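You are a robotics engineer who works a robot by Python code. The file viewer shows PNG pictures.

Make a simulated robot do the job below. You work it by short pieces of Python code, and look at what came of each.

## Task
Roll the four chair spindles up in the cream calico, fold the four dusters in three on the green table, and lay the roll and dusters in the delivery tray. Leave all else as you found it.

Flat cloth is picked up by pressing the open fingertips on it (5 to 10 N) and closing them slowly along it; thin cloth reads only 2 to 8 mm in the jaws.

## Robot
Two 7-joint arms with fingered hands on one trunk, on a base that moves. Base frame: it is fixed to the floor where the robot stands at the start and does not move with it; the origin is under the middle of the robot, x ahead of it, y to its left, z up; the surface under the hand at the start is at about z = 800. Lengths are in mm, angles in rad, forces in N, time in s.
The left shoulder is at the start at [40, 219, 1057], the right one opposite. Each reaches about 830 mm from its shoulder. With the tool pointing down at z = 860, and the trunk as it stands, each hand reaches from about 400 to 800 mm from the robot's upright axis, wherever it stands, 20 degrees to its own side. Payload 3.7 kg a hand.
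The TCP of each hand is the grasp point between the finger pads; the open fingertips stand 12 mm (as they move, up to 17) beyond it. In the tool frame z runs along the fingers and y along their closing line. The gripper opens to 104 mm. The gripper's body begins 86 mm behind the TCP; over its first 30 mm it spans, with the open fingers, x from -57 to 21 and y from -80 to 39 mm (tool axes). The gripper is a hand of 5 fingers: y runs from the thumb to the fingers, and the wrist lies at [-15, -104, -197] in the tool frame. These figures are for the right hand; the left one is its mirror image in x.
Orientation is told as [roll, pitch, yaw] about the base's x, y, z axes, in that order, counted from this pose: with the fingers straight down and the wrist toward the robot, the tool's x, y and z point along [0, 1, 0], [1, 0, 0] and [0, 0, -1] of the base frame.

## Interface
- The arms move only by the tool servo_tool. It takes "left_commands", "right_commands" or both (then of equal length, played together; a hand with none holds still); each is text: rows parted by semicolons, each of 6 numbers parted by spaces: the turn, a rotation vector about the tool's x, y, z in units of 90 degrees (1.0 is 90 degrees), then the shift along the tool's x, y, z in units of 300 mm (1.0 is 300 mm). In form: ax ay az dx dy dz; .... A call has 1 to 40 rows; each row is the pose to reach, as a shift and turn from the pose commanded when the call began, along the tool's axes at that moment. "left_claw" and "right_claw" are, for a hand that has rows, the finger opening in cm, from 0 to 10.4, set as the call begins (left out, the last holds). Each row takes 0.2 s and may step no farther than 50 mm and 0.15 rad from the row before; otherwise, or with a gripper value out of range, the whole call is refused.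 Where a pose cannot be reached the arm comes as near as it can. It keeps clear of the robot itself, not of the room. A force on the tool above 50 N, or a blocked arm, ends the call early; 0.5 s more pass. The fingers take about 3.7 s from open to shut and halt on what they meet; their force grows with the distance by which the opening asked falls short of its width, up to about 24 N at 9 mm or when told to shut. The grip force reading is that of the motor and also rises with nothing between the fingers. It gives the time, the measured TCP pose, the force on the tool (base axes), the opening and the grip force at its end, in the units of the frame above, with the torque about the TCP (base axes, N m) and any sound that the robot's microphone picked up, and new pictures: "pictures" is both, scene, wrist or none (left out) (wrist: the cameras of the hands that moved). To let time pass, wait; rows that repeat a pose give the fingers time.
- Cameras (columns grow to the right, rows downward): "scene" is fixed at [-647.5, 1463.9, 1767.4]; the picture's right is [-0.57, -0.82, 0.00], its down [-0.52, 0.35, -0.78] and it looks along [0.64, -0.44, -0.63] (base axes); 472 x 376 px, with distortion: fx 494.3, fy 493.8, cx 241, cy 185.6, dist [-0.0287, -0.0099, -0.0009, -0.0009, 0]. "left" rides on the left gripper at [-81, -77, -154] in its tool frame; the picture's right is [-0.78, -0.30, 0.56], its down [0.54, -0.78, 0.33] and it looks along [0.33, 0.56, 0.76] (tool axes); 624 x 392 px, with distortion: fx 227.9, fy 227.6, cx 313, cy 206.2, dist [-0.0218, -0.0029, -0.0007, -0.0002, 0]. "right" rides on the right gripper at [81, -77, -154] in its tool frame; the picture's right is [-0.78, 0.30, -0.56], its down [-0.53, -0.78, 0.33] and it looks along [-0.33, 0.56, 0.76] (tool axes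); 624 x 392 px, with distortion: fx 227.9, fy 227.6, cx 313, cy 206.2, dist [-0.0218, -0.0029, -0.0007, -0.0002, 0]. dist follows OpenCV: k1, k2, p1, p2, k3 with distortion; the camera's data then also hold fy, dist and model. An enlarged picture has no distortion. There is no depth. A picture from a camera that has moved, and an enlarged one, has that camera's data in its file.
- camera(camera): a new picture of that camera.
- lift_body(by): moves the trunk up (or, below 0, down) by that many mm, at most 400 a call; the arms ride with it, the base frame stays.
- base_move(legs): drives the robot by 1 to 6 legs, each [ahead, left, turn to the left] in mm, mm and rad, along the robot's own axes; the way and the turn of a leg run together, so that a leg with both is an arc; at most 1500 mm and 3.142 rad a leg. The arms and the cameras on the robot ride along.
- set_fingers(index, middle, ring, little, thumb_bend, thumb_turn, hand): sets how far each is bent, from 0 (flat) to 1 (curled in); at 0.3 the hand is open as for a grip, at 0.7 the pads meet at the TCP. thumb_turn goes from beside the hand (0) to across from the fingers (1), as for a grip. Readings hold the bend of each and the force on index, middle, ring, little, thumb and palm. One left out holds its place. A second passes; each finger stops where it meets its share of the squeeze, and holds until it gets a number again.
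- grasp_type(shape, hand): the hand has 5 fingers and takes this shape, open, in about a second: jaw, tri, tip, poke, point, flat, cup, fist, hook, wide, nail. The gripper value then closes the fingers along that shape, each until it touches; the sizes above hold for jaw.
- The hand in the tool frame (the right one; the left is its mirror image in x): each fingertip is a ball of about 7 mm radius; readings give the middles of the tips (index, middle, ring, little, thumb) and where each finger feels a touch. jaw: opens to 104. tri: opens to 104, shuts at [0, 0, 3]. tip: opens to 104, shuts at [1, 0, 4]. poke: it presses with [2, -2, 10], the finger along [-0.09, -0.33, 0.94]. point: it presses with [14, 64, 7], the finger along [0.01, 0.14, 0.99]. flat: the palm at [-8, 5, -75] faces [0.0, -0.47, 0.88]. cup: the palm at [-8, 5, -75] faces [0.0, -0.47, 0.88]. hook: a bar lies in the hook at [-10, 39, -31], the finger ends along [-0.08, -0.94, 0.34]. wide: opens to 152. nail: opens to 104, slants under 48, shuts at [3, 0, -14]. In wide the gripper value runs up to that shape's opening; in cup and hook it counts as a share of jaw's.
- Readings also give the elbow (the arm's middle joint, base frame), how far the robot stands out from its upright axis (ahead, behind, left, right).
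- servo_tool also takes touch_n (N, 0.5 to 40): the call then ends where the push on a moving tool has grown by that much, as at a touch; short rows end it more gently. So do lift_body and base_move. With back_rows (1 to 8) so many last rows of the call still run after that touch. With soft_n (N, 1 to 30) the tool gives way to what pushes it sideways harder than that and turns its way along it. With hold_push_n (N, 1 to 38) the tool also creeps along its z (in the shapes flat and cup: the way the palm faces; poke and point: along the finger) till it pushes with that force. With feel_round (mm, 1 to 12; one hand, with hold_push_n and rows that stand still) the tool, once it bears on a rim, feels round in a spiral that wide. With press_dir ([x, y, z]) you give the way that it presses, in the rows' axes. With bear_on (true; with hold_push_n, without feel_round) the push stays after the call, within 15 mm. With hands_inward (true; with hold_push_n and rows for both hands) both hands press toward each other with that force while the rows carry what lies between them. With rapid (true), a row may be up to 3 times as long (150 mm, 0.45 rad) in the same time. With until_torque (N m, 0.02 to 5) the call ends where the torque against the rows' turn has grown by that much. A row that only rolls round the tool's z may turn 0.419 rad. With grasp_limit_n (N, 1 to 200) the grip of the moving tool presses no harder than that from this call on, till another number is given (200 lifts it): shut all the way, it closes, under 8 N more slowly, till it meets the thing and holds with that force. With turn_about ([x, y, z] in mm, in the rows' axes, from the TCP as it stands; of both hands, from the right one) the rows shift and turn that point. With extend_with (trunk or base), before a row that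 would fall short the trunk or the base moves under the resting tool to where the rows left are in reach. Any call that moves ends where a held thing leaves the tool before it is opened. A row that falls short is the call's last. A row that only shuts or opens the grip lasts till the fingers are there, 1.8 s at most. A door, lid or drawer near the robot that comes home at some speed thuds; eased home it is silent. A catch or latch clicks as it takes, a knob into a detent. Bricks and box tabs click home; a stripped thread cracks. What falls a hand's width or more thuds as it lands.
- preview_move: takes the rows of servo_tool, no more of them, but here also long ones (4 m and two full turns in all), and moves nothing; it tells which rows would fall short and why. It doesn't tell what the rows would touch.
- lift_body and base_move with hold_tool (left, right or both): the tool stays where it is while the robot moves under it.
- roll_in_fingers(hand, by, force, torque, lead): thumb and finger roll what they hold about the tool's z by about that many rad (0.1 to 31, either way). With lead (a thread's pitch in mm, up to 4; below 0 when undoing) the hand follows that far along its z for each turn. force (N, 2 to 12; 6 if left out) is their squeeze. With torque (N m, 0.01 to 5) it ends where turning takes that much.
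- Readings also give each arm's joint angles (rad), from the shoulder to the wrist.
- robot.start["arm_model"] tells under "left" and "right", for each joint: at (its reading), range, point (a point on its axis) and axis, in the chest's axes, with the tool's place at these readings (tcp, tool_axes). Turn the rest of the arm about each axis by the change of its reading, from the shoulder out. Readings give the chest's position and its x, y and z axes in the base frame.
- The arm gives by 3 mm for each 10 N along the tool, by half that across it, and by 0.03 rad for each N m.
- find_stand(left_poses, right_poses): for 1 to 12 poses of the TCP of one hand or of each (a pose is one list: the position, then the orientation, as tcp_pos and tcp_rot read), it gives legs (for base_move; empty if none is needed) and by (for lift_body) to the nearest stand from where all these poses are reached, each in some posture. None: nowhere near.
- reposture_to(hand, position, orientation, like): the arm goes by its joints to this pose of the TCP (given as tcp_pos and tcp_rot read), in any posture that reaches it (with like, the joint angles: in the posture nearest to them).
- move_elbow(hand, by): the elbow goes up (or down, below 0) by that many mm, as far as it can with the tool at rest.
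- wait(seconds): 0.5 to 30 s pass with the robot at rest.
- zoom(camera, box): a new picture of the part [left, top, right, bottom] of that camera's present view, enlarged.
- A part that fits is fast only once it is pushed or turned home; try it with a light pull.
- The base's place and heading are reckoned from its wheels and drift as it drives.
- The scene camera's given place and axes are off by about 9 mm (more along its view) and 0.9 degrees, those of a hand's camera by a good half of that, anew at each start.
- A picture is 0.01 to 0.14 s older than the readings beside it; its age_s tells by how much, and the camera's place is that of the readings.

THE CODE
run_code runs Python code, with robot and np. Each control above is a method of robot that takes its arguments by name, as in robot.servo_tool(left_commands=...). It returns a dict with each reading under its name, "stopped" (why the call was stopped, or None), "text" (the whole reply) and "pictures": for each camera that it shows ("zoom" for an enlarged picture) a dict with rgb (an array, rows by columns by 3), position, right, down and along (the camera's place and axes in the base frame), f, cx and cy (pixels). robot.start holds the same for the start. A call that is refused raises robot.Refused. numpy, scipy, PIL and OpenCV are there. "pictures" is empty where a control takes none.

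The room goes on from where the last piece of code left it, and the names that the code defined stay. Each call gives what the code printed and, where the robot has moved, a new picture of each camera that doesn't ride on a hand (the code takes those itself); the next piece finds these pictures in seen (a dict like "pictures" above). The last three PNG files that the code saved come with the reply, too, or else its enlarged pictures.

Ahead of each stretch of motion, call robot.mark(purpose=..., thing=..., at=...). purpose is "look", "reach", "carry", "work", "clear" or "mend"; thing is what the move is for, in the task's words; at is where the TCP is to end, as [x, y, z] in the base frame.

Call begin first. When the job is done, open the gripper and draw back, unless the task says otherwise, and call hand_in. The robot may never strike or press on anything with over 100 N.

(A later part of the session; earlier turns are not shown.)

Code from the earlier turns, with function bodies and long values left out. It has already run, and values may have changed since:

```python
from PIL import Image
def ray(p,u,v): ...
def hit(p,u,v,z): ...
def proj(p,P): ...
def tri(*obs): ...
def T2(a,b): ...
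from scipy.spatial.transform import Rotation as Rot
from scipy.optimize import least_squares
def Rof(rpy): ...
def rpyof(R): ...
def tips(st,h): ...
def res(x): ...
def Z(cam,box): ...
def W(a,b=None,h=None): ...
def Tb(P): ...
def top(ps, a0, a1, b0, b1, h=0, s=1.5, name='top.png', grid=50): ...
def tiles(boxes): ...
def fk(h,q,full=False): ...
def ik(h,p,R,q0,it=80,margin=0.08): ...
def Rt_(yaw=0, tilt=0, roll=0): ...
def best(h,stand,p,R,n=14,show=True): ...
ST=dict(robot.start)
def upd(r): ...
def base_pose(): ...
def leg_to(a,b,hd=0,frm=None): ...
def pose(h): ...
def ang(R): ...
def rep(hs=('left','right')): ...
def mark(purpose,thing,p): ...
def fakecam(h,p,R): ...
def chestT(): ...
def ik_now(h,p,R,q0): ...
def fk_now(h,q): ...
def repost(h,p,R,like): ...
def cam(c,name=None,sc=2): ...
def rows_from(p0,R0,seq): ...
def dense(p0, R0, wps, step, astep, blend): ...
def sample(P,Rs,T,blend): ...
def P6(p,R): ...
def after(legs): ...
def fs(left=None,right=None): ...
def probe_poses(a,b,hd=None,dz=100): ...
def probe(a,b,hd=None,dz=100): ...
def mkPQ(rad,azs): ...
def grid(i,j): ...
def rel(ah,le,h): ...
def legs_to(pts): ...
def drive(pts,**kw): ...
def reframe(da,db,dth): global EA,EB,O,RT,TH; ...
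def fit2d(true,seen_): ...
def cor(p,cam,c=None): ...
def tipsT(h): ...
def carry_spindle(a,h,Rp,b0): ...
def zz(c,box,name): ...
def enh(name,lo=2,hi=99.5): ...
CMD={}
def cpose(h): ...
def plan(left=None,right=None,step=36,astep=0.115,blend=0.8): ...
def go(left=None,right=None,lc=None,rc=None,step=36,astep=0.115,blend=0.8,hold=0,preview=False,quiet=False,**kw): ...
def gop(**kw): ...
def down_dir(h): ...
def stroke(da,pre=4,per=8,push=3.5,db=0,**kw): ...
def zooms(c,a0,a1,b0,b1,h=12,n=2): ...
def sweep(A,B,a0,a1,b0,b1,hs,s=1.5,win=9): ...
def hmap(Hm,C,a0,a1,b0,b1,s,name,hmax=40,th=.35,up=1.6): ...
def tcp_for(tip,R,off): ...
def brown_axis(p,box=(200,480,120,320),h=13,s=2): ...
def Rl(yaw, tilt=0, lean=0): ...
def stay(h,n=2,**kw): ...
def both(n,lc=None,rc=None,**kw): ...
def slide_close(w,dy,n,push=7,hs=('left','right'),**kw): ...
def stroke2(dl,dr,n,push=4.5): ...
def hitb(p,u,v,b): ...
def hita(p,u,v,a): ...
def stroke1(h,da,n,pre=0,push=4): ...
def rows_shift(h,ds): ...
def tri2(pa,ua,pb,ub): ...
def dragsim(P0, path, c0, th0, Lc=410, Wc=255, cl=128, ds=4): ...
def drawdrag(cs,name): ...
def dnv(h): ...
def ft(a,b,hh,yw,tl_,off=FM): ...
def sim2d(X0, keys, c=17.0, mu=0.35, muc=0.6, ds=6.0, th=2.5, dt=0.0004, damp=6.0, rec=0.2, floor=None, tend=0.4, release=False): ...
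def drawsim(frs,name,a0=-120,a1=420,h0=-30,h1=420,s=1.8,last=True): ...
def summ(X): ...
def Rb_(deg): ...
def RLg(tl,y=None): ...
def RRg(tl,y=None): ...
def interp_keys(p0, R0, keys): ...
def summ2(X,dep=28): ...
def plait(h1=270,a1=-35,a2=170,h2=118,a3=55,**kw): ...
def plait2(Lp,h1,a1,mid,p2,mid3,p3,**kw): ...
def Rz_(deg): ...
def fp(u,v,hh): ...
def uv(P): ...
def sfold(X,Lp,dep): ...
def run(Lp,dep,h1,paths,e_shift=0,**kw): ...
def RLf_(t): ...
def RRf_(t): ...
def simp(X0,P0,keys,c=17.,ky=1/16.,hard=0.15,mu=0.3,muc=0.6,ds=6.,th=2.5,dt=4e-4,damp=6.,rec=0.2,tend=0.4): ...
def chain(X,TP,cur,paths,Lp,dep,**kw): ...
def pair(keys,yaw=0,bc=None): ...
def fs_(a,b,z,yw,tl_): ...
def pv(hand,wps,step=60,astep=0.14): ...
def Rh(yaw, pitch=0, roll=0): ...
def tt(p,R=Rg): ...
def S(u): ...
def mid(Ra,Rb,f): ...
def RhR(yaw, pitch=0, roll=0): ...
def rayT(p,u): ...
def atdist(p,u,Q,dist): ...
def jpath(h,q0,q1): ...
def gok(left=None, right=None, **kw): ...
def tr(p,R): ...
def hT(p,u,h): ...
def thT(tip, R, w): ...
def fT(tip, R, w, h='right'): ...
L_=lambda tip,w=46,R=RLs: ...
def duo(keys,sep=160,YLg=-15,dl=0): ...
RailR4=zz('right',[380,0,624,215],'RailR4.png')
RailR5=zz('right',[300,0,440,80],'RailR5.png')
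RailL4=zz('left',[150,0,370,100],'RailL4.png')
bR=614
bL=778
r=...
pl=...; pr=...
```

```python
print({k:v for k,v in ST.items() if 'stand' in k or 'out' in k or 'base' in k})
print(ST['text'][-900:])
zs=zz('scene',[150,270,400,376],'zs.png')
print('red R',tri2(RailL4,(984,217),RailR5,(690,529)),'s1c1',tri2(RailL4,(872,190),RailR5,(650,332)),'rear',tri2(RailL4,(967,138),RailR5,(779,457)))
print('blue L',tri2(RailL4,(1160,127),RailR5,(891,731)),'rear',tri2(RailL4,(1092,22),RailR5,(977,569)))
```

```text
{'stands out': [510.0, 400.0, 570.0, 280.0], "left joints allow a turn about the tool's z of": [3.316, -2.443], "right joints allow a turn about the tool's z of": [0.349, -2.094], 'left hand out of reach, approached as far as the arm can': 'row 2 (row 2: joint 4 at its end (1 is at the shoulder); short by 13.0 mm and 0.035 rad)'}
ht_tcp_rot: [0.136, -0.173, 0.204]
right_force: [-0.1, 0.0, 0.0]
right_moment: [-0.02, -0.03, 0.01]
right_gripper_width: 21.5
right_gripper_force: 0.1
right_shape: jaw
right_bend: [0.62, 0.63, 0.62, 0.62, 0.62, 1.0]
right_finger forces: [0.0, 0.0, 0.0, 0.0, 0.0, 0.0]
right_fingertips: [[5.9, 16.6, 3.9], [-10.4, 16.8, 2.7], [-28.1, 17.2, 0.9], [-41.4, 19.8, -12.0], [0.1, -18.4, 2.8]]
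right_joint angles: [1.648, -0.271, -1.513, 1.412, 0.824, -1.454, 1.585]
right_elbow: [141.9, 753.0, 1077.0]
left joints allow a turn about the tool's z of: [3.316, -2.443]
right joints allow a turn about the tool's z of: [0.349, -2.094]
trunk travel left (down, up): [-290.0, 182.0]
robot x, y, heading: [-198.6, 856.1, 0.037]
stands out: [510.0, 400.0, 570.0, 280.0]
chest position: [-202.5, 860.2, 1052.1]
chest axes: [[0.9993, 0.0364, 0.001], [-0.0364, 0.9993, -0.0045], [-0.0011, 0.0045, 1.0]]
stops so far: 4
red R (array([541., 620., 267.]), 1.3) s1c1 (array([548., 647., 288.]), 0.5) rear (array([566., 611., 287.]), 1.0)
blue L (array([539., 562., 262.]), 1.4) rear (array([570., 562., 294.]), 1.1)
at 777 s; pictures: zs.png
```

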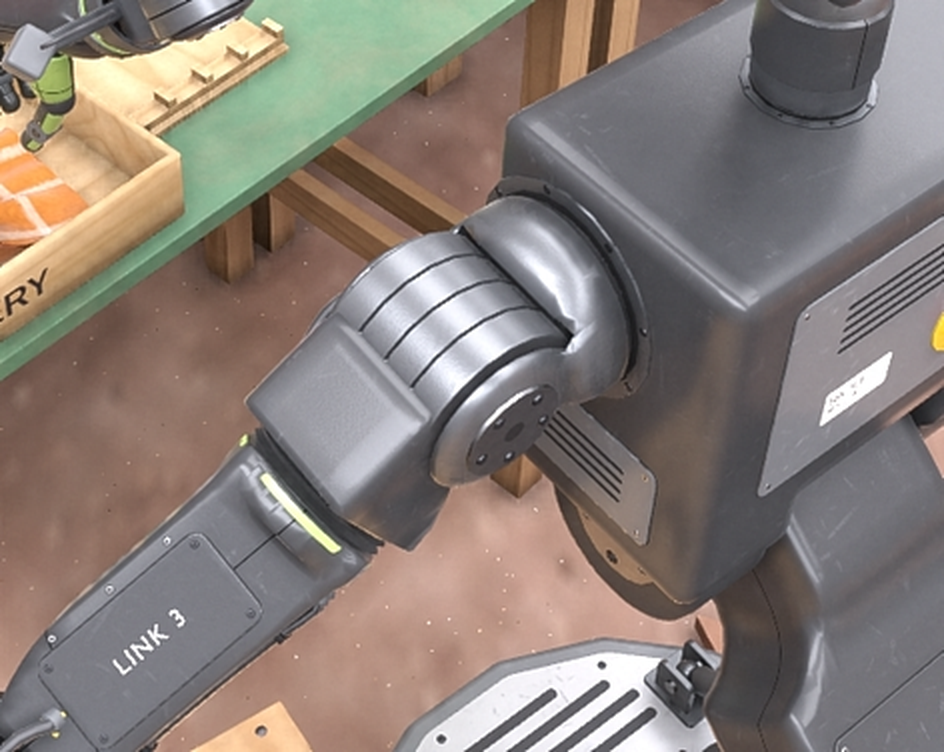

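```python
sp=robot.start['pictures']; print(sp.keys())
im=sp['scene']['rgb']; Image.fromarray(im).resize((im.shape[1]*2,im.shape[0]*2),Image.LANCZOS).save('start.png')
pics=[(k,v) for k,v in globals().items() if isinstance(v,dict) and 'rgb' in v and 'position' in v]
out=[]
for k,v in pics:
    P=W(np.array([[-300,760,-200.],[-450,760,-200],[-600,800,-200]])); D=P-v['position']; z=D@v['along']
    uv=proj(v,P); hh,ww=v['rgb'].shape[:2]
    ok=(z>0)&(uv[:,0]>0)&(uv[:,0]<ww)&(uv[:,1]>0)&(uv[:,1]<hh)&(np.hypot(D@v['right'],D@v['down'])<1.8*z)
    if ok.any(): out.append((k,ok.astype(int).tolist(),Tb(v['position']).round().tolist()))
print(len(pics),out)
```

```text
dict_keys(['scene', 'right', 'left'])
67 []
at 777 s; pictures: start.png
```

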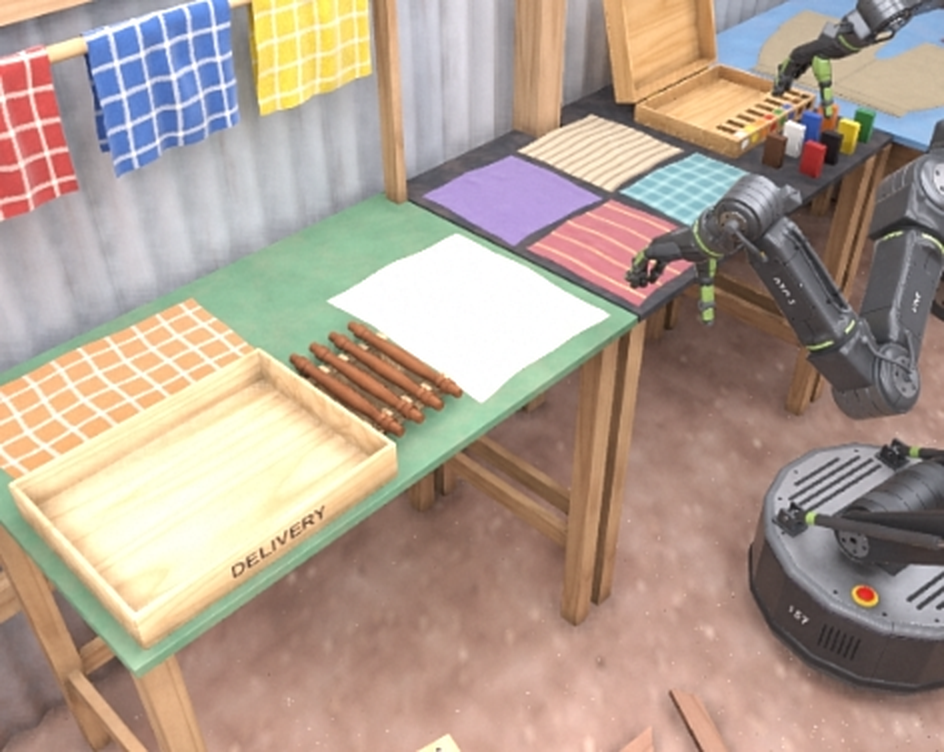

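```python
mark('look','wooden stand beside the robot',(-40,900,230))
r=gok(left=[(16,(-40,900,230),Rt_(115,-12))],right=[(16,(-20,330,200),Rt_(15,35))])
if r: pl=cam('left','pl.png'); pr=cam('right','pr.png')
```

```text
16 rows ['right hand would fall short: row 16 (row 16: joint 4 at its end (1 is at the shoulder); short by 9.0 mm and 0.017 rad; the last pose is in reach with the trunk moved by -50.0 mm; with extend_with the robot looks for a place from which the rows are in reach)']
at 777 s; pictures: scene
```

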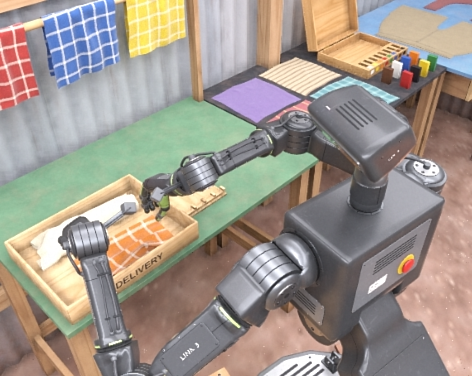

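```python
r=gok(left=[(16,(-40,900,230),Rt_(115,-12))],right=[(16,(25,330,200),Rt_(15,35))])
if r: pl=cam('left','pl.png'); pr=cam('right','pr.png')
```

```text
16 rows ['every row is in reach']
t 781.6 stopped None base [-424.2  439.6   -8.7] chest 1052.1
  left [-39.8 900.8 230. ] [115.  -11.9   0. ] F [-0.5 -0.1  0.1] w 21.7 gf 0.1 ff [0.0, 0.0, 0.0, 0.0, 0.1, 0.0] q [ 0.09  2.2  -0.02  1.75  1.87 -1.83  2.26]
  right [ 23.3 329.9 200.1] [15.1 34.7 -0.2] F [-0.  -0.7  1. ] w 21.5 gf 0.1 ff [0.0, 0.0, 0.0, 0.1, 0.1, 0.0] q [ 1.73  0.78 -1.54  2.38  0.53 -1.2   1.42]
at 782 s; pictures: scene, pl.png, pr.png
```

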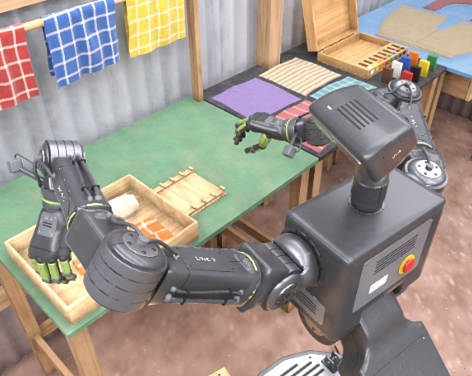

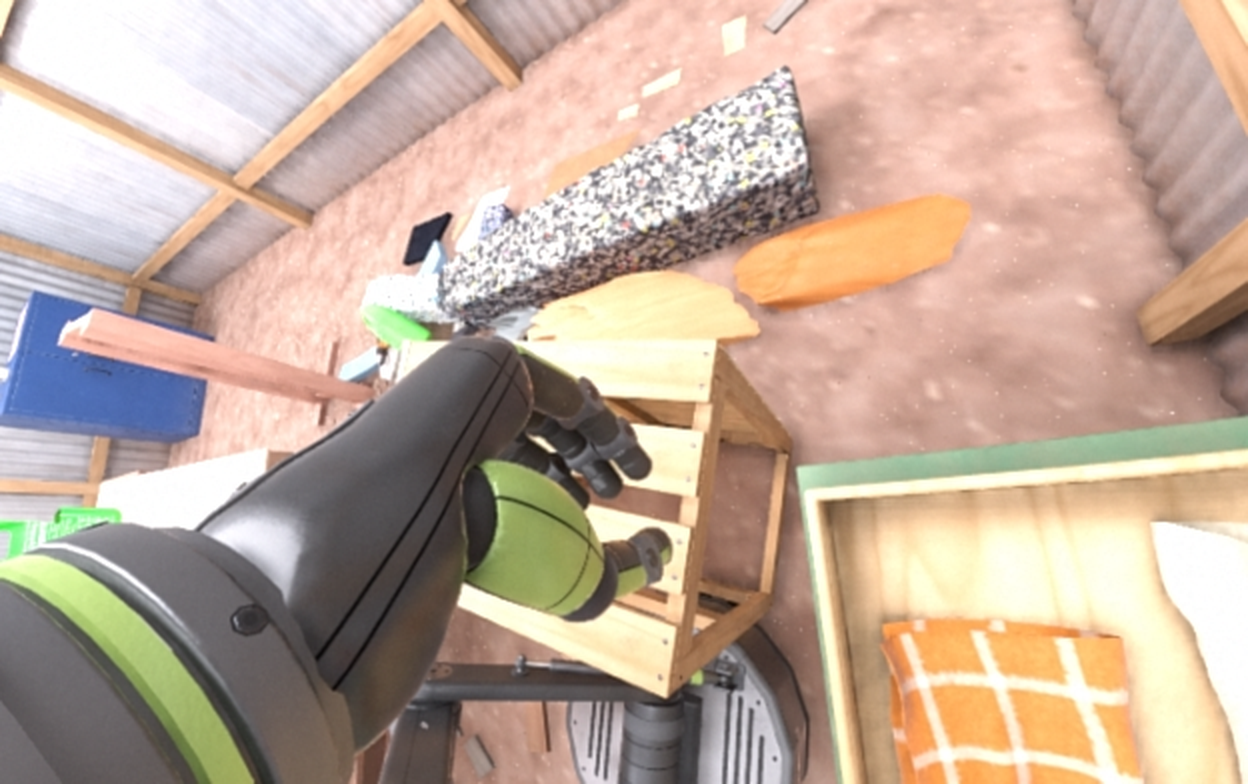

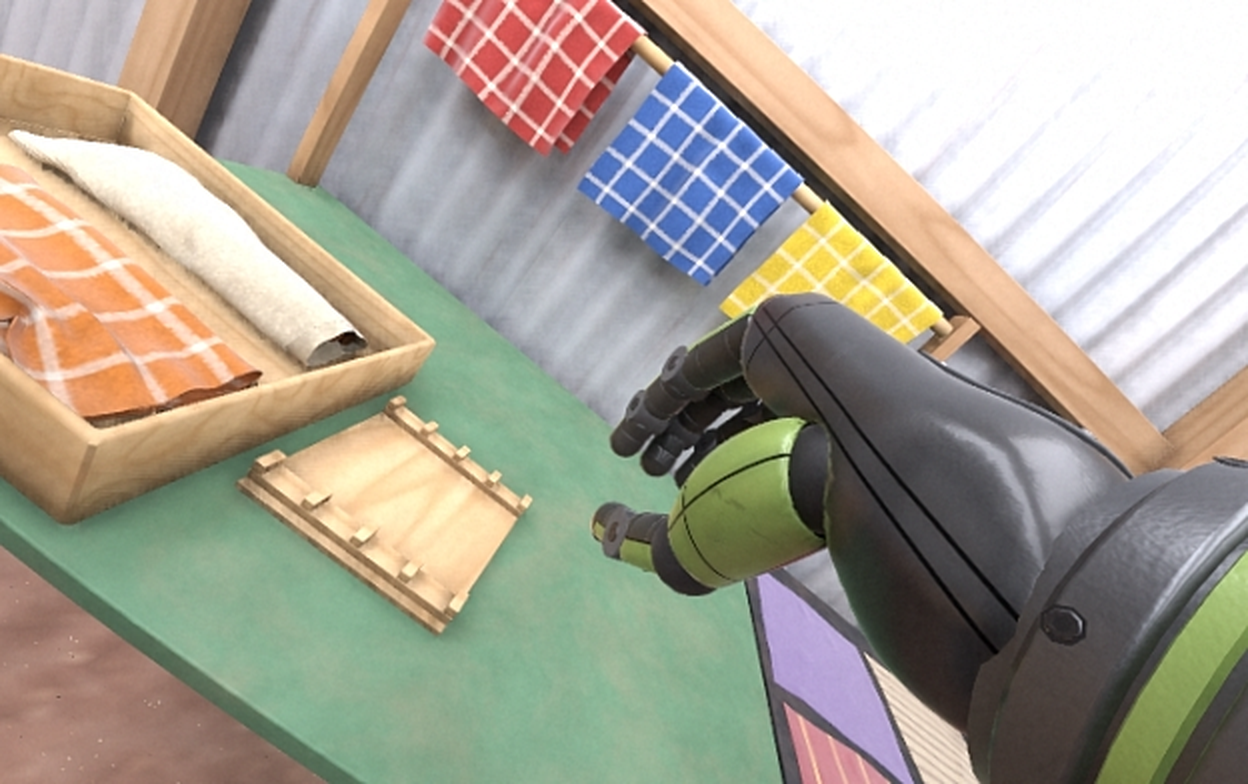

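```python
look1=pl
zs=zz('scene',[150,270,400,376],'zs.png')
print('corner',tri2(pl,(668,697),zs,(278,702)))
for hh in (-200,-300,-400):
    print(hh,[hT(pl,u,hh) for u in [(668,697),(716,340),(403,342),(457,603)]])
print('floor',[hT(pl,u,-798) for u in [(792,447),(772,600),(540,700),(540,750),(478,755)]])
print('base rim',[hT(pl,u,-798+230) for u in [(808,720),(790,680),(760,630),(568,720)]])
print('knee',[hitb(pl,u/2,v/2,500).round(0) for u,v in [(415,690),(390,720),(460,705),(620,685)]])
zl=zz('left',[170,280,420,392],'zl.png')
top([pl],-900,100,200,1200,h=-798,s=0.8,name='top.png',grid=100)
```

```text
corner (array([-229.,  672., -183.]), 7.0)
-200 [array([-238.,  662., -200.]), array([-127., 1135., -200.]), array([-848., 1308., -200.]), array([-644.,  761., -200.])]
-300 [array([-287.,  623., -300.]), array([-157., 1176., -300.]), array([-999., 1377., -300.]), array([-761.,  738., -300.])]
-400 [array([-335.,  583., -400.]), array([-187., 1216., -400.]), array([-1150.,  1446.,  -400.]), array([-878.,  715., -400.])]
floor [array([-140., 1047., -798.]), array([-232.,  681., -798.]), array([-965.,  361., -798.]), array([-967.,  223., -798.]), array([-1229.,   160.,  -798.])]
base rim [array([-135.,  514., -568.]), array([-159.,  579., -568.]), array([-207.,  665., -568.]), array([-684.,  433., -568.])]
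knee [array([-1038.,   500.,  -412.]), array([-926.,  500., -271.]), array([-852.,  500., -392.]), array([-579.,  500., -639.])]
at 782 s; pictures: zs.png, zl.png, top.png
```

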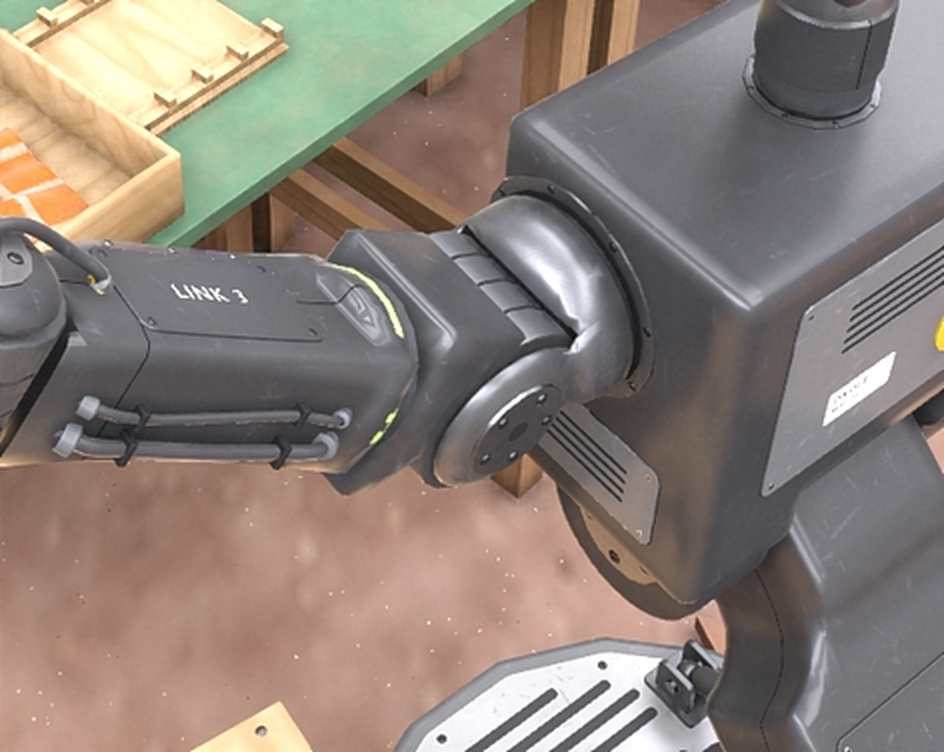

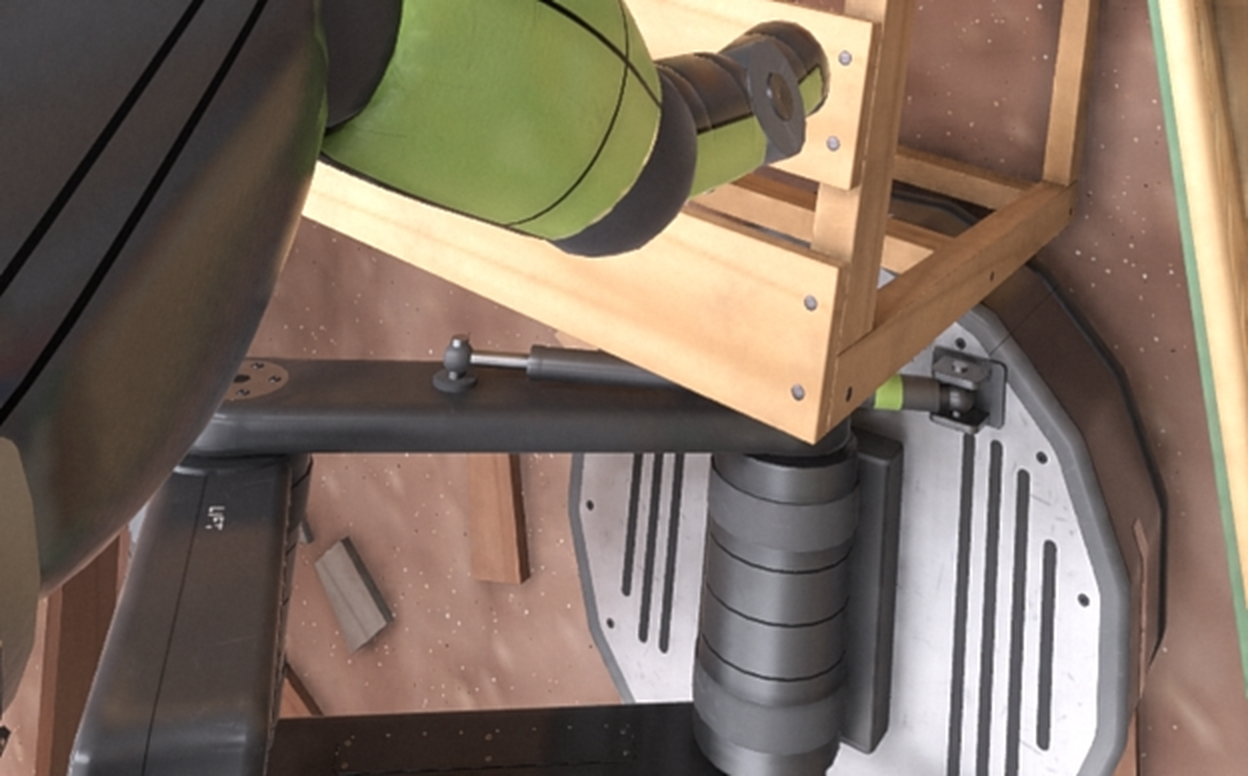

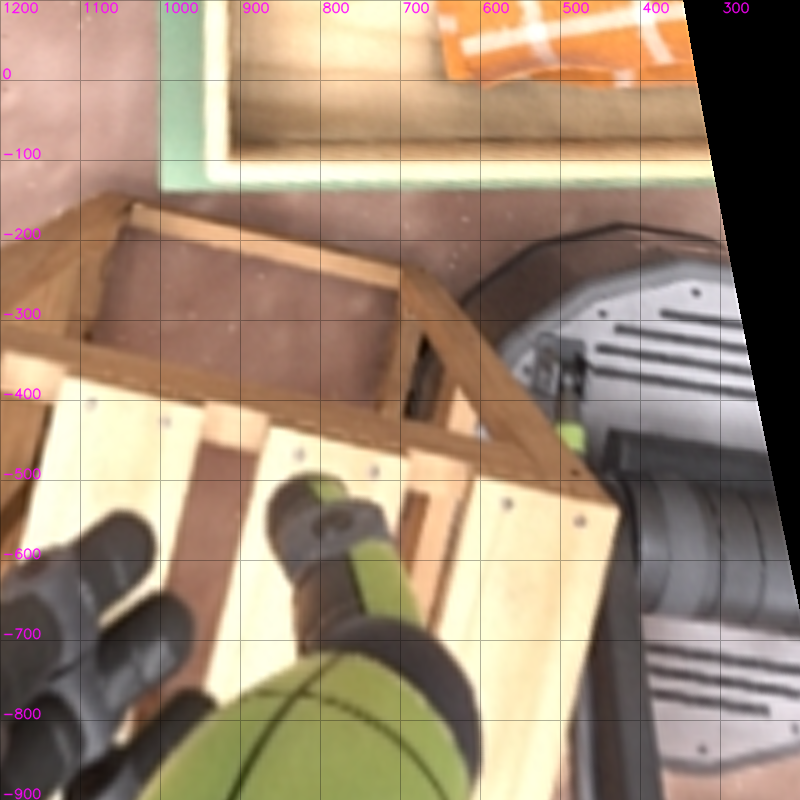

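```python
s0=cor(dict(robot.start['pictures']['scene']),'scene')
print('A',[hT(s0,u,-780) for u in [(670,692),(692,692),(698,751),(724,751)]],'B',[hT(s0,u,-780) for u in [(651,728),(653,751),(620,751)]])
print('offcut now',[hT(zl,u,-780) for u in [(1138,521),(1150,600),(1145,680),(1138,770)]],'skirt',[hT(zl,u,-770) for u in [(1166,500),(1120,340),(1035,260),(1160,650)]])
print('behind',[hT(zl,u,-780) for u in [(475,580),(528,582),(515,455),(556,338)]])
top([s0],-500,100,-200,700,h=-780,s=1.2,name='top.png',grid=100)
```

```text
A [array([-227.,   68., -780.]), array([-259.,   38., -780.]), array([-341.,  137., -780.]), array([-377.,  103., -780.])] B [array([-247.,  159., -780.]), array([-278.,  195., -780.]), array([-233.,  238., -780.])]
offcut now [array([-201.,  411., -780.]), array([-199.,  349., -780.]), array([-212.,  284., -780.]), array([-227.,  212., -780.])] skirt [array([-172.,  436., -770.]), array([-196.,  566., -770.]), array([-268.,  631., -770.]), array([-194.,  316., -770.])]
behind [array([-996.,  222., -780.]), array([-914.,  234., -780.]), array([-932.,  366., -780.]), array([-866.,  503., -780.])]
at 782 s; pictures: top.png
```

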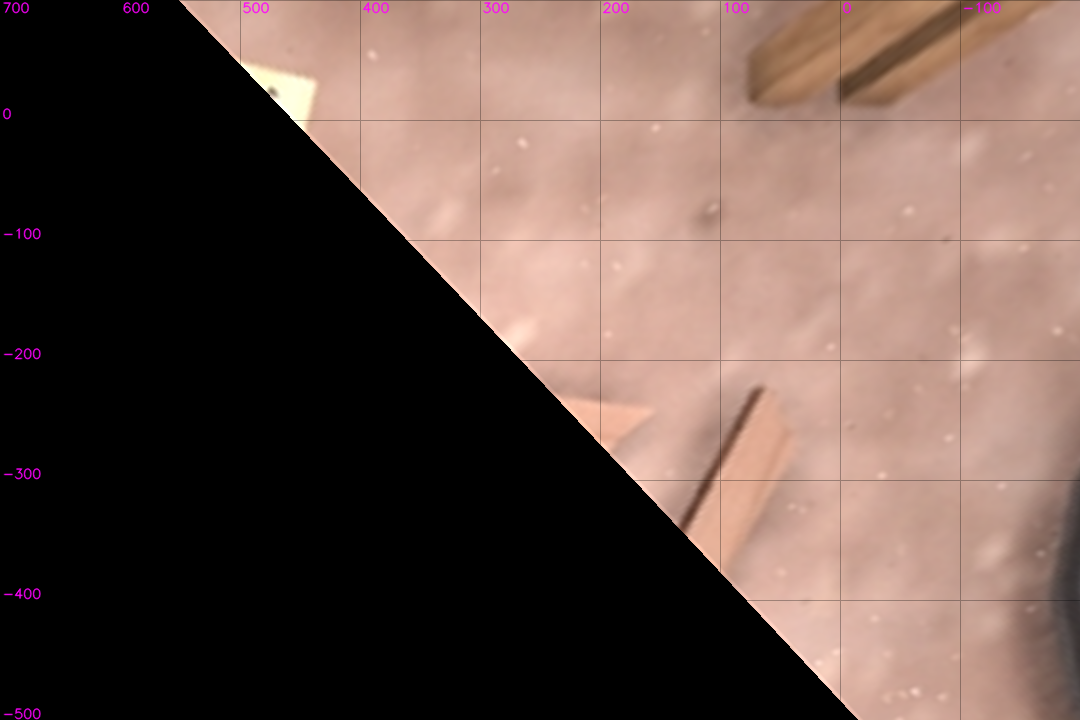

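```python
zr=zz('right',[200,0,480,180],'zr.png')
def RU(phi,psi=0,hand='right'):  # palm up: fingers below/behind, thumb above/in front
    f=np.radians(phi); z=np.array([np.cos(f),0,np.sin(f)]); y=np.array([np.sin(f),0,-np.cos(f)])
    return Rz_(psi)@np.c_[np.cross(y,z),y,z]
def asif(stand,p,R):
    a,b,hd=base_pose(); D=Rz_(hd-stand[2])
    return D@(np.array(p,float)-[stand[0],stand[1],0])+[a,b,0], D@R
for stn in [(-450,440,72),(-480,440,80)]:
  for p,ps in [((545,528,288),8),((555,261,295),-10),((550,817,290),24)]:
    o=best('right',stn+(1052,),p,RU(40,ps),n=16,show=False)
    print(stn,p,[(round(m,2),q.round(1).tolist()) for m,q,e in o[:3]])
```

```text
(-450, 440, 72) (545, 528, 288) [(np.float64(0.89), [0.5, 1.5, -0.4, 0.9, -0.2, -0.5, -1.6]), (np.float64(0.89), [0.7, 1.5, -0.6, 0.9, -0.2, -0.5, -1.5]), (np.float64(0.89), [1.5, 1.5, -1.5, 0.9, -0.1, -0.5, -1.4])]
(-450, 440, 72) (555, 261, 295) [(np.float64(0.76), [1.3, 1.0, 1.5, 0.8, 0.1, -0.4, 1.8]), (np.float64(0.76), [1.2, 1.1, 1.4, 0.8, 0.1, -0.4, 1.9]), (np.float64(0.75), [1.1, 1.8, -1.4, 0.8, -0.1, -0.4, -1.1])]
(-450, 440, 72) (550, 817, 290) []
(-480, 440, 80) (545, 528, 288) [(np.float64(0.67), [0.3, 1.7, -0.6, 0.7, -0.2, -0.4, -1.0]), (np.float64(0.67), [-0.4, 1.9, -0.6, 0.7, -0.1, -0.4, -0.4]), (np.float64(0.67), [0.1, 1.7, -0.5, 0.7, -0.2, -0.4, -1.0])]
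(-480, 440, 80) (555, 261, 295) [(np.float64(0.15), [-0.1, 1.5, 2.0, 0.2, -2.3, 0.1, -1.2]), (np.float64(0.14), [1.8, 1.7, -1.5, 0.2, -0.9, -0.1, -1.0]), (np.float64(0.14), [1.7, 1.7, -1.6, 0.2, -0.9, -0.1, -0.8])]
(-480, 440, 80) (550, 817, 290) []
at 782 s; pictures: zr.png
```

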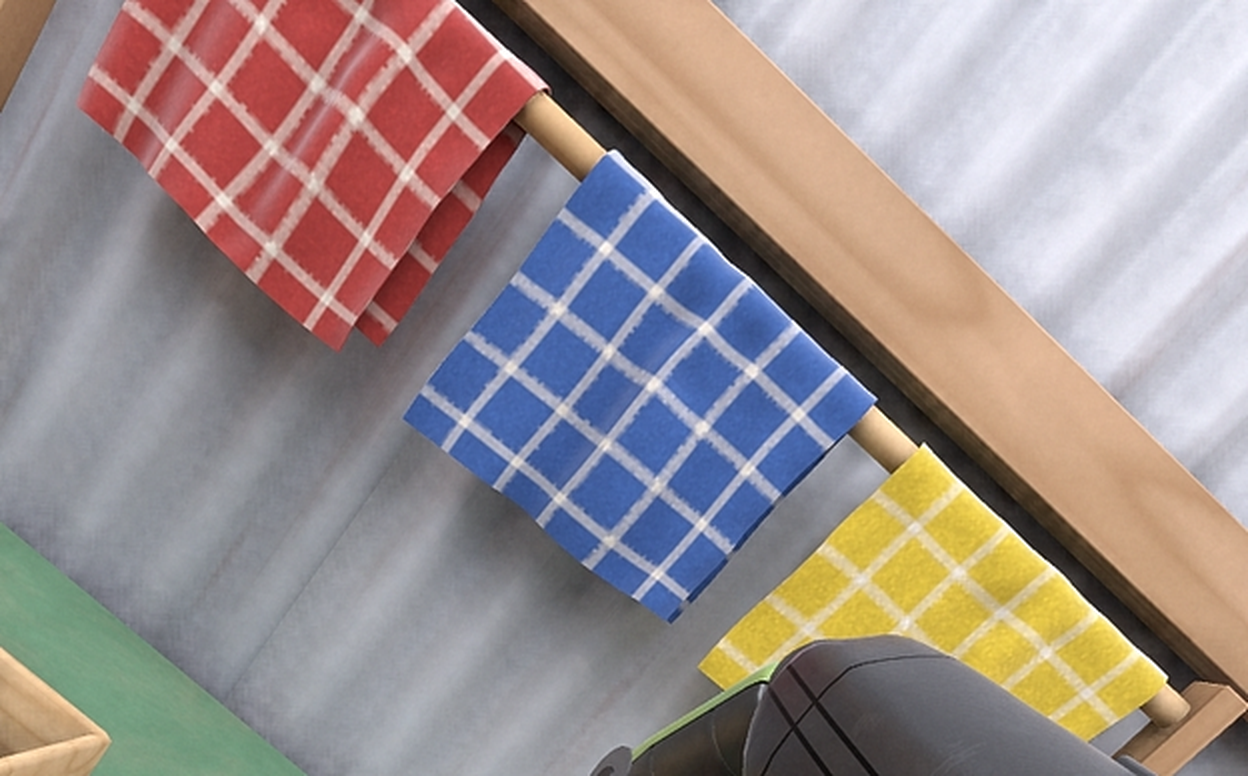

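```python
def RA(psi,th,rho):  # wrist->TCP axis at yaw psi, pitch th; rho 0 palm down, 90 thumb down (right hand), 180 palm up
    return Rz_(psi)@Rb_(th)@Rot.from_euler('x',-rho,degrees=True).as_matrix()@Rt_(0,62)
print(np.round(RA(8,12,180)-RU(40,8),3).max())
stn=(-455,440,72)
path=[((30,720,260),RA(55,-10,60)),((290,580,280),RA(22,5,135)),((460,530,262),RA(8,12,180)),((545,528,268),RA(8,12,180)),((545,528,290),RA(8,12,180))]
back=[((400,520,350),RA(10,12,170)),((230,520,450),RA(15,5,110)),((60,560,480),RA(25,-5,45)),((-80,640,480),RA(40,-14,0))]
print(pv('right',[asif(stn,p,R) for p,R in path],step=70,astep=.2))
print(pv('right',[asif(stn,p,R) for p,R in path+back],step=150,astep=.3))
print(pv('left',[((40,620,260),Rt_(20,35))]))
print('blue',tri2(RailR4,(418,317),zr,(464,421)),tri2(RailR4,(340,322),zr,(402,415)),tri2(RailR4,(622,521),zr,(672,622)),tri2(RailR4,(631,479),zr,(656,576)))
print('yellow',tri2(RailR4,(649,567),zr,(697,666)),tri2(RailR4,(720,570),zr,(753,672)),'red L',tri2(RailL4,(376,567),zr,(78,103)),tri2(RailL4,(405,443),zr,(134,106)))
```

```text
-0.0
22 rows right hand would fall short: row 3, 4, 5, 6, 7, 8, 9 (row 3: joint 4 at its end (1 is at the shoulder); short by 56.0 mm and 0.175 rad; another postur
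27 rows right hand would fall short: row 2, 3, 4, 5, 6 (row 2: joint 4 at its end (1 is at the shoulder); short by 54.0 mm and 0.175 rad; another posture of t
13 rows every row is in reach
blue (array([544., 528., 288.]), 0.7) (array([539., 562., 264.]), 0.5) (array([560., 333., 278.]), 1.0) (array([542., 363., 295.]), 1.0)
yellow (array([551., 300., 268.]), 0.5) (array([547., 268., 290.]), 1.1) red L (array([544., 841., 276.]), 2.2) (array([547., 811., 298.]), 0.4)
at 782 s; pictures: scene
```

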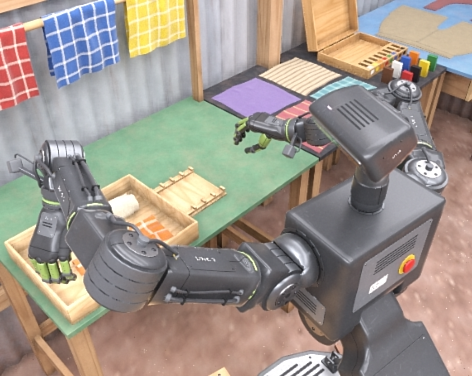

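```python
def shoulderR(stn):
    return np.array(stn[:2])+(Rz_(stn[2])@[40,-219,0])[:2]
def pol(stn,angd,r,h): 
    s=shoulderR(stn); return (s[0]+r*np.cos(np.radians(angd)),s[1]+r*np.sin(np.radians(angd)),h)
path=[(pol(stn,62,570,255),RA(58,-10,55)),(pol(stn,32,650,275),RA(30,5,130)),((460,530,262),RA(8,12,180)),((545,528,268),RA(8,12,180)),((545,528,290),RA(8,12,180))]
back=[((420,520,360),RA(10,12,170)),((280,530,460),RA(13,8,115)),(pol(stn,35,500,480),RA(35,-5,50)),(pol(stn,65,500,470),RA(55,-14,0))]
print([np.round(p) for p,R in path+back])
print(pv('right',[asif(stn,p,R) for p,R in path],step=70,astep=.2))
print(pv('right',[asif(stn,p,R) for p,R in path+back],step=150,astep=.3))
```

```text
[array([ 33., 914., 255.]), array([317., 755., 275.]), array([460, 530, 262]), array([545, 528, 268]), array([545, 528, 290]), array([420, 520, 360]), array([280, 530, 460]), array([175., 697., 480.]), array([-23., 864., 470.])]
22 rows every row is in reach
28 rows every row is in reach
at 782 s; pictures: scene
```

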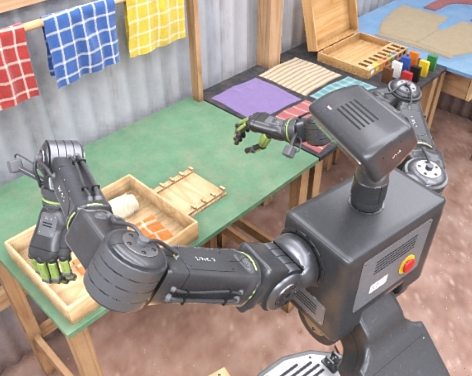

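```python
print([hT(look1,u,-798) for u in [(375,395),(335,345),(300,455),(205,400)]])
mark('reach','blue duster',(545,528,288))
r=gok(left=[(14,(30,660,230),Rh(-5,8))])
if r:
    drive([(-500,440,-8.7),(-500,440,72)])
    CMD.clear(); rep()
    ps=cam('scene','ps.png')
```

```text
[array([-1938.,  1504.,  -798.]), array([-2333.,  1846.,  -798.]), array([-2572.,  1292.,  -798.]), array([-4016.,  1838.,  -798.])]
14 rows ['left hand would fall short: row 7, 8, 9, 10, 11, 12, 13, 14 (row 7: joint 4, 6, 7 at its end (1 is at the shoulder); short by 6.0 mm and 0.035 rad; the last pose is in reach with the trunk moved by 50.0 mm; with extend_with the robot looks for a place from which the rows are in reach)']
at 782 s; pictures: scene
```

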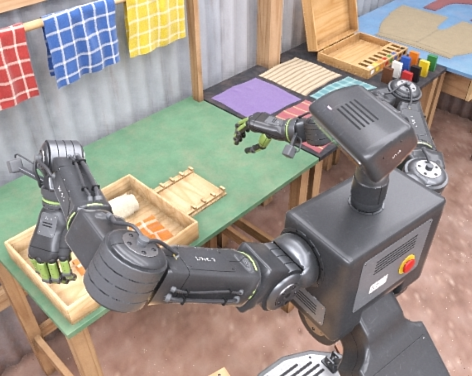

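```python
for w in [[((90,780,230),Rt_(30,25)),((120,640,230),Rh(-15,8))],[((90,780,230),Rt_(25,25)),((110,640,230),Rt_(-5,55))],[((100,800,230),Rt_(20,35))]]:
    print(pv('left',w))
```

```text
25 rows left hand would fall short: row 22, 23, 24, 25 (row 22: joint 1, 7 at its end (1 is at the shoulder); short by 4.0 mm and 0.052 rad; another posture o
18 rows every row is in reach
13 rows every row is in reach
at 782 s; pictures: scene
```

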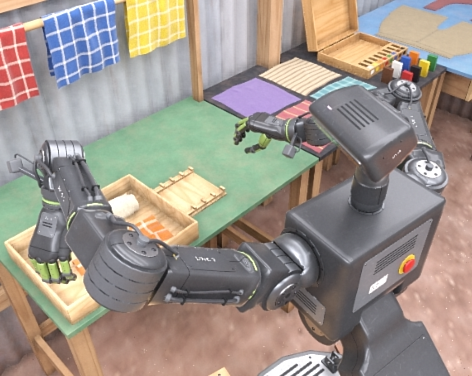

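```python
c,Rc=chestT(); q0=np.array(ST['left_joint angles']); st=base_pose()+(1052,)
res_=[]
for p,R in [((120,660,250),Rh(-15,8)),((110,700,260),Rt_(0,55)),((100,800,250),Rt_(20,35)),((100,800,260),Rh(0,0,45))]:
    for m,q,e in best('left',st,p,R,n=30,show=False):
        if q[1]<1.2 and m>0.1:
            dv,sk,T=jpath('left',q0,q); res_.append((round(max(dv/200,sk/50),2),p,q.round(2),round(dv),round(sk),R))
res_.sort(key=lambda t:t[0]); seenp={}
for x in res_:
    if seenp.get(x[1],0)<4: print(x[:5]); seenp[x[1]]=seenp.get(x[1],0)+1
```

```text
(np.float64(1.06), (100, 800, 250), array([ 0.55,  1.2 ,  0.04,  2.27,  0.53, -1.6 ,  0.87]), 65, 53)
(np.float64(1.12), (100, 800, 250), array([ 0.79,  0.34,  0.38,  2.27, -0.02, -1.86, -0.05]), 69, 56)
(np.float64(1.16), (100, 800, 250), array([ 0.58,  1.02,  0.11,  2.27,  0.44, -1.69,  0.71]), 69, 58)
(np.float64(1.17), (120, 660, 250), array([ 0.89,  1.04, -1.01,  2.38,  2.74,  1.73, -0.14]), 69, 59)
(np.float64(1.17), (100, 800, 250), array([ 0.57,  1.05,  0.1 ,  2.27, -2.68,  1.68, -2.4 ]), 234, 0)
(np.float64(1.22), (120, 660, 250), array([ 0.74,  0.97, -0.82,  2.38,  2.69,  1.69, -0.24]), 72, 61)
(np.float64(1.3), (100, 800, 260), array([ 0.11,  0.24,  0.41,  2.32,  2.66,  0.59, -1.76]), 203, 65)
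(np.float64(1.3), (100, 800, 260), array([ 0.45, -0.29,  0.76,  2.32,  0.42, -0.57,  0.08]), 93, 65)
(np.float64(1.39), (100, 800, 260), array([ 0.42, -0.26,  0.73,  2.32,  0.36, -0.55,  0.17]), 97, 69)
(np.float64(1.4), (100, 800, 260), array([ 0.05,  0.38,  0.34,  2.32,  2.53,  0.67, -1.53]), 198, 70)
(np.float64(1.45), (120, 660, 250), array([ 0.4 ,  0.6 , -0.35,  2.38,  2.54,  1.45, -0.65]), 85, 72)
(np.float64(1.63), (120, 660, 250), array([ 0.29, -0.1 ,  0.05,  2.38,  2.54,  1.  , -1.31]), 113, 82)
at 782 s; pictures: none, as the robot has not moved
```

```python
like=[0.65,0.8,0.2,2.2,0.3,-1.7,0.5]; pP,RP=(105,780,310),Rt_(10,45)
q1=ik_now('left',pP,RP,like)[0]; print(q1.round(2),jpath('left',q0,q1)[:2])
r=repost('left',pP,RP,like); CMD.pop('left',None); rep(['left'])
drive([(-500,440,-8.7),(-500,440,72)])
CMD.clear(); rep()
```

```text
[ 0.72  0.81  0.21  2.27  0.45 -1.63  0.41] (np.float64(76.64678755228938), np.float64(44.17709232788923))
t 784.4 stopped None base [-424.2  439.6   -8.7] chest 1051.3
  left [104.9 780.3 309.6] [ 9.9 45.1 -0.1] F [ 0.9 -0.5  2.2] w 21.7 gf 0.1 ff [0.1, 0.0, 0.0, 0.0, 0.1, 0.0] q [ 0.36  1.7   0.06  2.27  0.66 -1.1   1.23]
drive 4.4 s None [-504.7  440.7   71.8]
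t 788.8 stopped None base [-504.7  440.7   71.8] chest 1051.2
  left [-752.4 1022.3  309.5] [90.6 45.  -0.1] F [0.5 0.4 2. ] w 21.7 gf 0.0 ff [0.0, 0.0, 0.0, 0.0, 0.0, 0.1] q [ 0.36  1.7   0.06  2.26  0.66 -1.1   1.23]
  right [-323.1  868.   199.7] [95.9 34.8 -0.3] F [ 0.4 -0.4  0.7] w 21.5 gf 0.0 ff [0.0, 0.1, 0.1, 0.0, 0.0, 0.1] q [ 1.73  0.78 -1.54  2.38  0.53 -1.21  1.42]
at 789 s; pictures: scene
```

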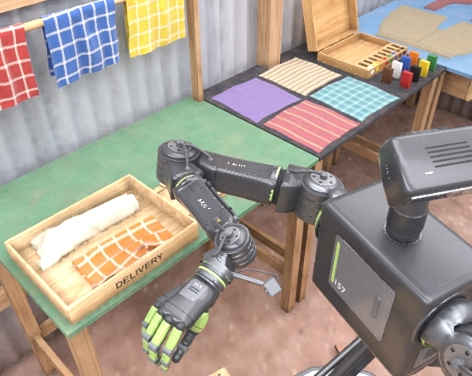

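```python
drive([(-455,440,72)]); CMD.clear(); stn=base_pose()
RB=RA(8,12,180)
r=gok(right=[(8,pol(stn,62,570,255),RA(58,-10,55)),(10,pol(stn,32,650,275),RA(30,5,130)),(8,(465,522,250),RB)],rc=40)
if r: pr=cam('right','pr.png'); ps=cam('scene','ps.png')
```

```text
drive 1.5 s None [-451.9  438.9   72.2]
26 rows ['every row is in reach']
t 796.6 stopped None base [-452.   438.9   72.2] chest 1050.5
  right [464.  521.  250.1] [   8.2  -49.8 -179.8] F [-2.7  3.8  1.5] w 39.9 gf 0.0 ff [0.1, 0.0, 0.0, 0.1, 0.0, 0.0] q [ 1.97  1.74 -2.05  1.41 -0.22 -0.81 -1.4 ]
at 797 s; pictures: scene, pr.png, ps.png
```

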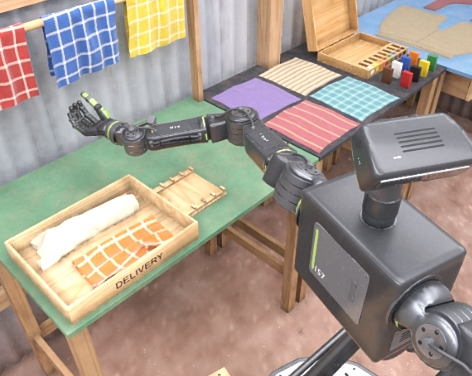

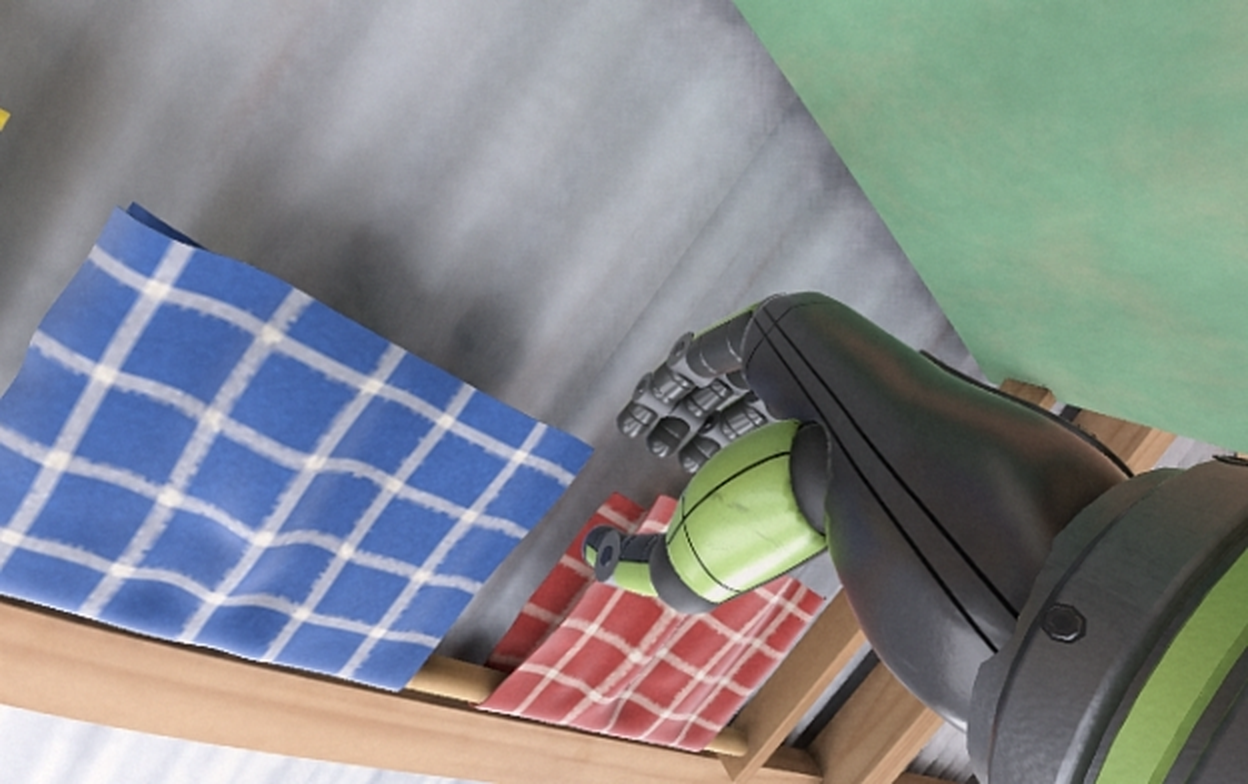

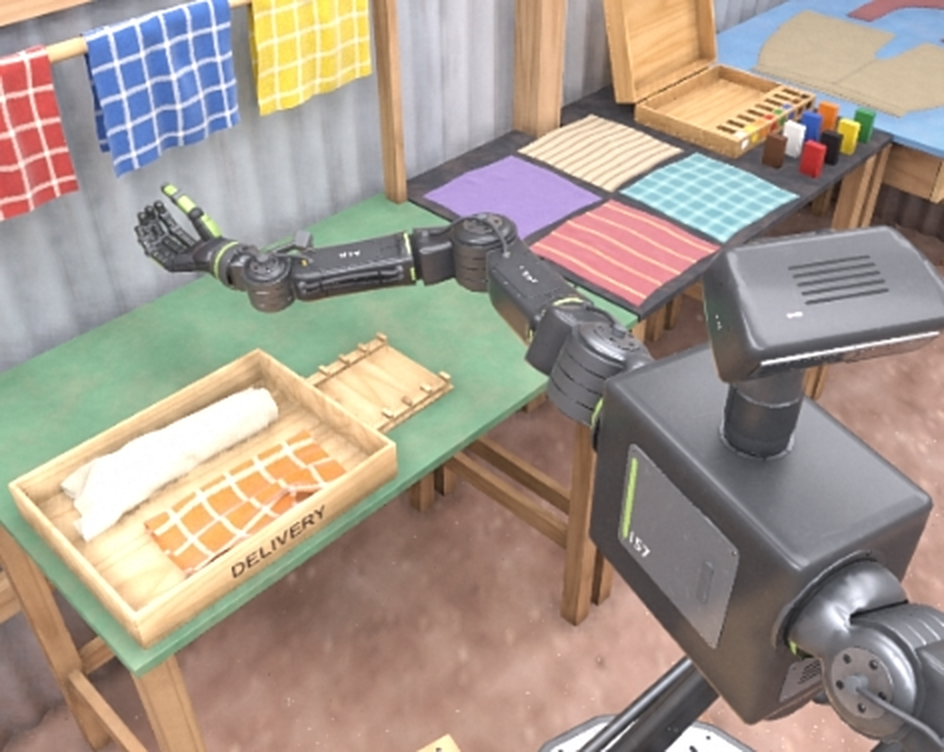

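```python
zrail=zr
pairs={'cL':((340,322),(402,415),(594,450)),'s5c1':((418,317),(464,421),(522,455)),'s5c2':((490,241),(511,368),(473,514)),'s5c3':((571,153),(557,309),(423,576)),'s5c4':((661,50),(606,249),(375,634)),
's3c1':((525,400),(561,498),(372,385)),'s3c3':((692,246),(654,385),(263,540)),'s1c1':((631,479),(656,576),(157,290)),'s1c3':((790,342),(748,471),(57,461)),'cR':((622,521),(672,622),(118,208)),
'redR':((264,246),(337,351),(660,494))}
X=np.array([tri2(RailR4,a,zrail,b)[0] for a,b,c_ in pairs.values()]); U=np.array([c_ for a,b,c_ in pairs.values()])/2
def fitshift(p,X,U,rot=True):
    c0=X.mean(0)
    def tf(x,X): return (X-c0)@Rz_(x[3]).T+c0+x[:3]
    f_=lambda x: np.r_[(proj(p,W(tf(x,X)))-U).ravel(),x[3]*(0.3 if rot else 100)]
    s=least_squares(f_,np.zeros(4),loss='soft_l1'); return s.x,np.round(s.fun[:-1].reshape(-1,2),1),lambda X: tf(s.x,np.array(X,float))
x,e,tf=fitshift(pr,X,U); print(x.round(1)); print(e.T); print(dict(zip(pairs,tf(X).round(0).tolist())))
zq=zz('right',[200,150,380,280],'zq.png')
```

```text
[  2.6 -20.3  -1.1  -1.7]
[[ 0.4 -0.5 -2.1  0.   1.7  0.3  0.3  0.5 -0.1 -0.8 -0.4]
 [ 2.3  1.8  0.4 -0.3 -2.3  1.  -1.  -0.2 -0.3 -2.   2.1]]
{'cL': [544.0, 542.0, 263.0], 's5c1': [548.0, 508.0, 287.0], 's5c2': [551.0, 503.0, 331.0], 's5c3': [550.0, 501.0, 375.0], 's5c4': [554.0, 499.0, 420.0], 's3c1': [548.0, 426.0, 290.0], 's3c3': [543.0, 422.0, 380.0], 's1c1': [541.0, 343.0, 294.0], 's1c3': [544.0, 341.0, 380.0], 'cR': [558.0, 312.0, 277.0], 'redR': [547.0, 600.0, 267.0]}
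at 797 s; pictures: zq.png
```

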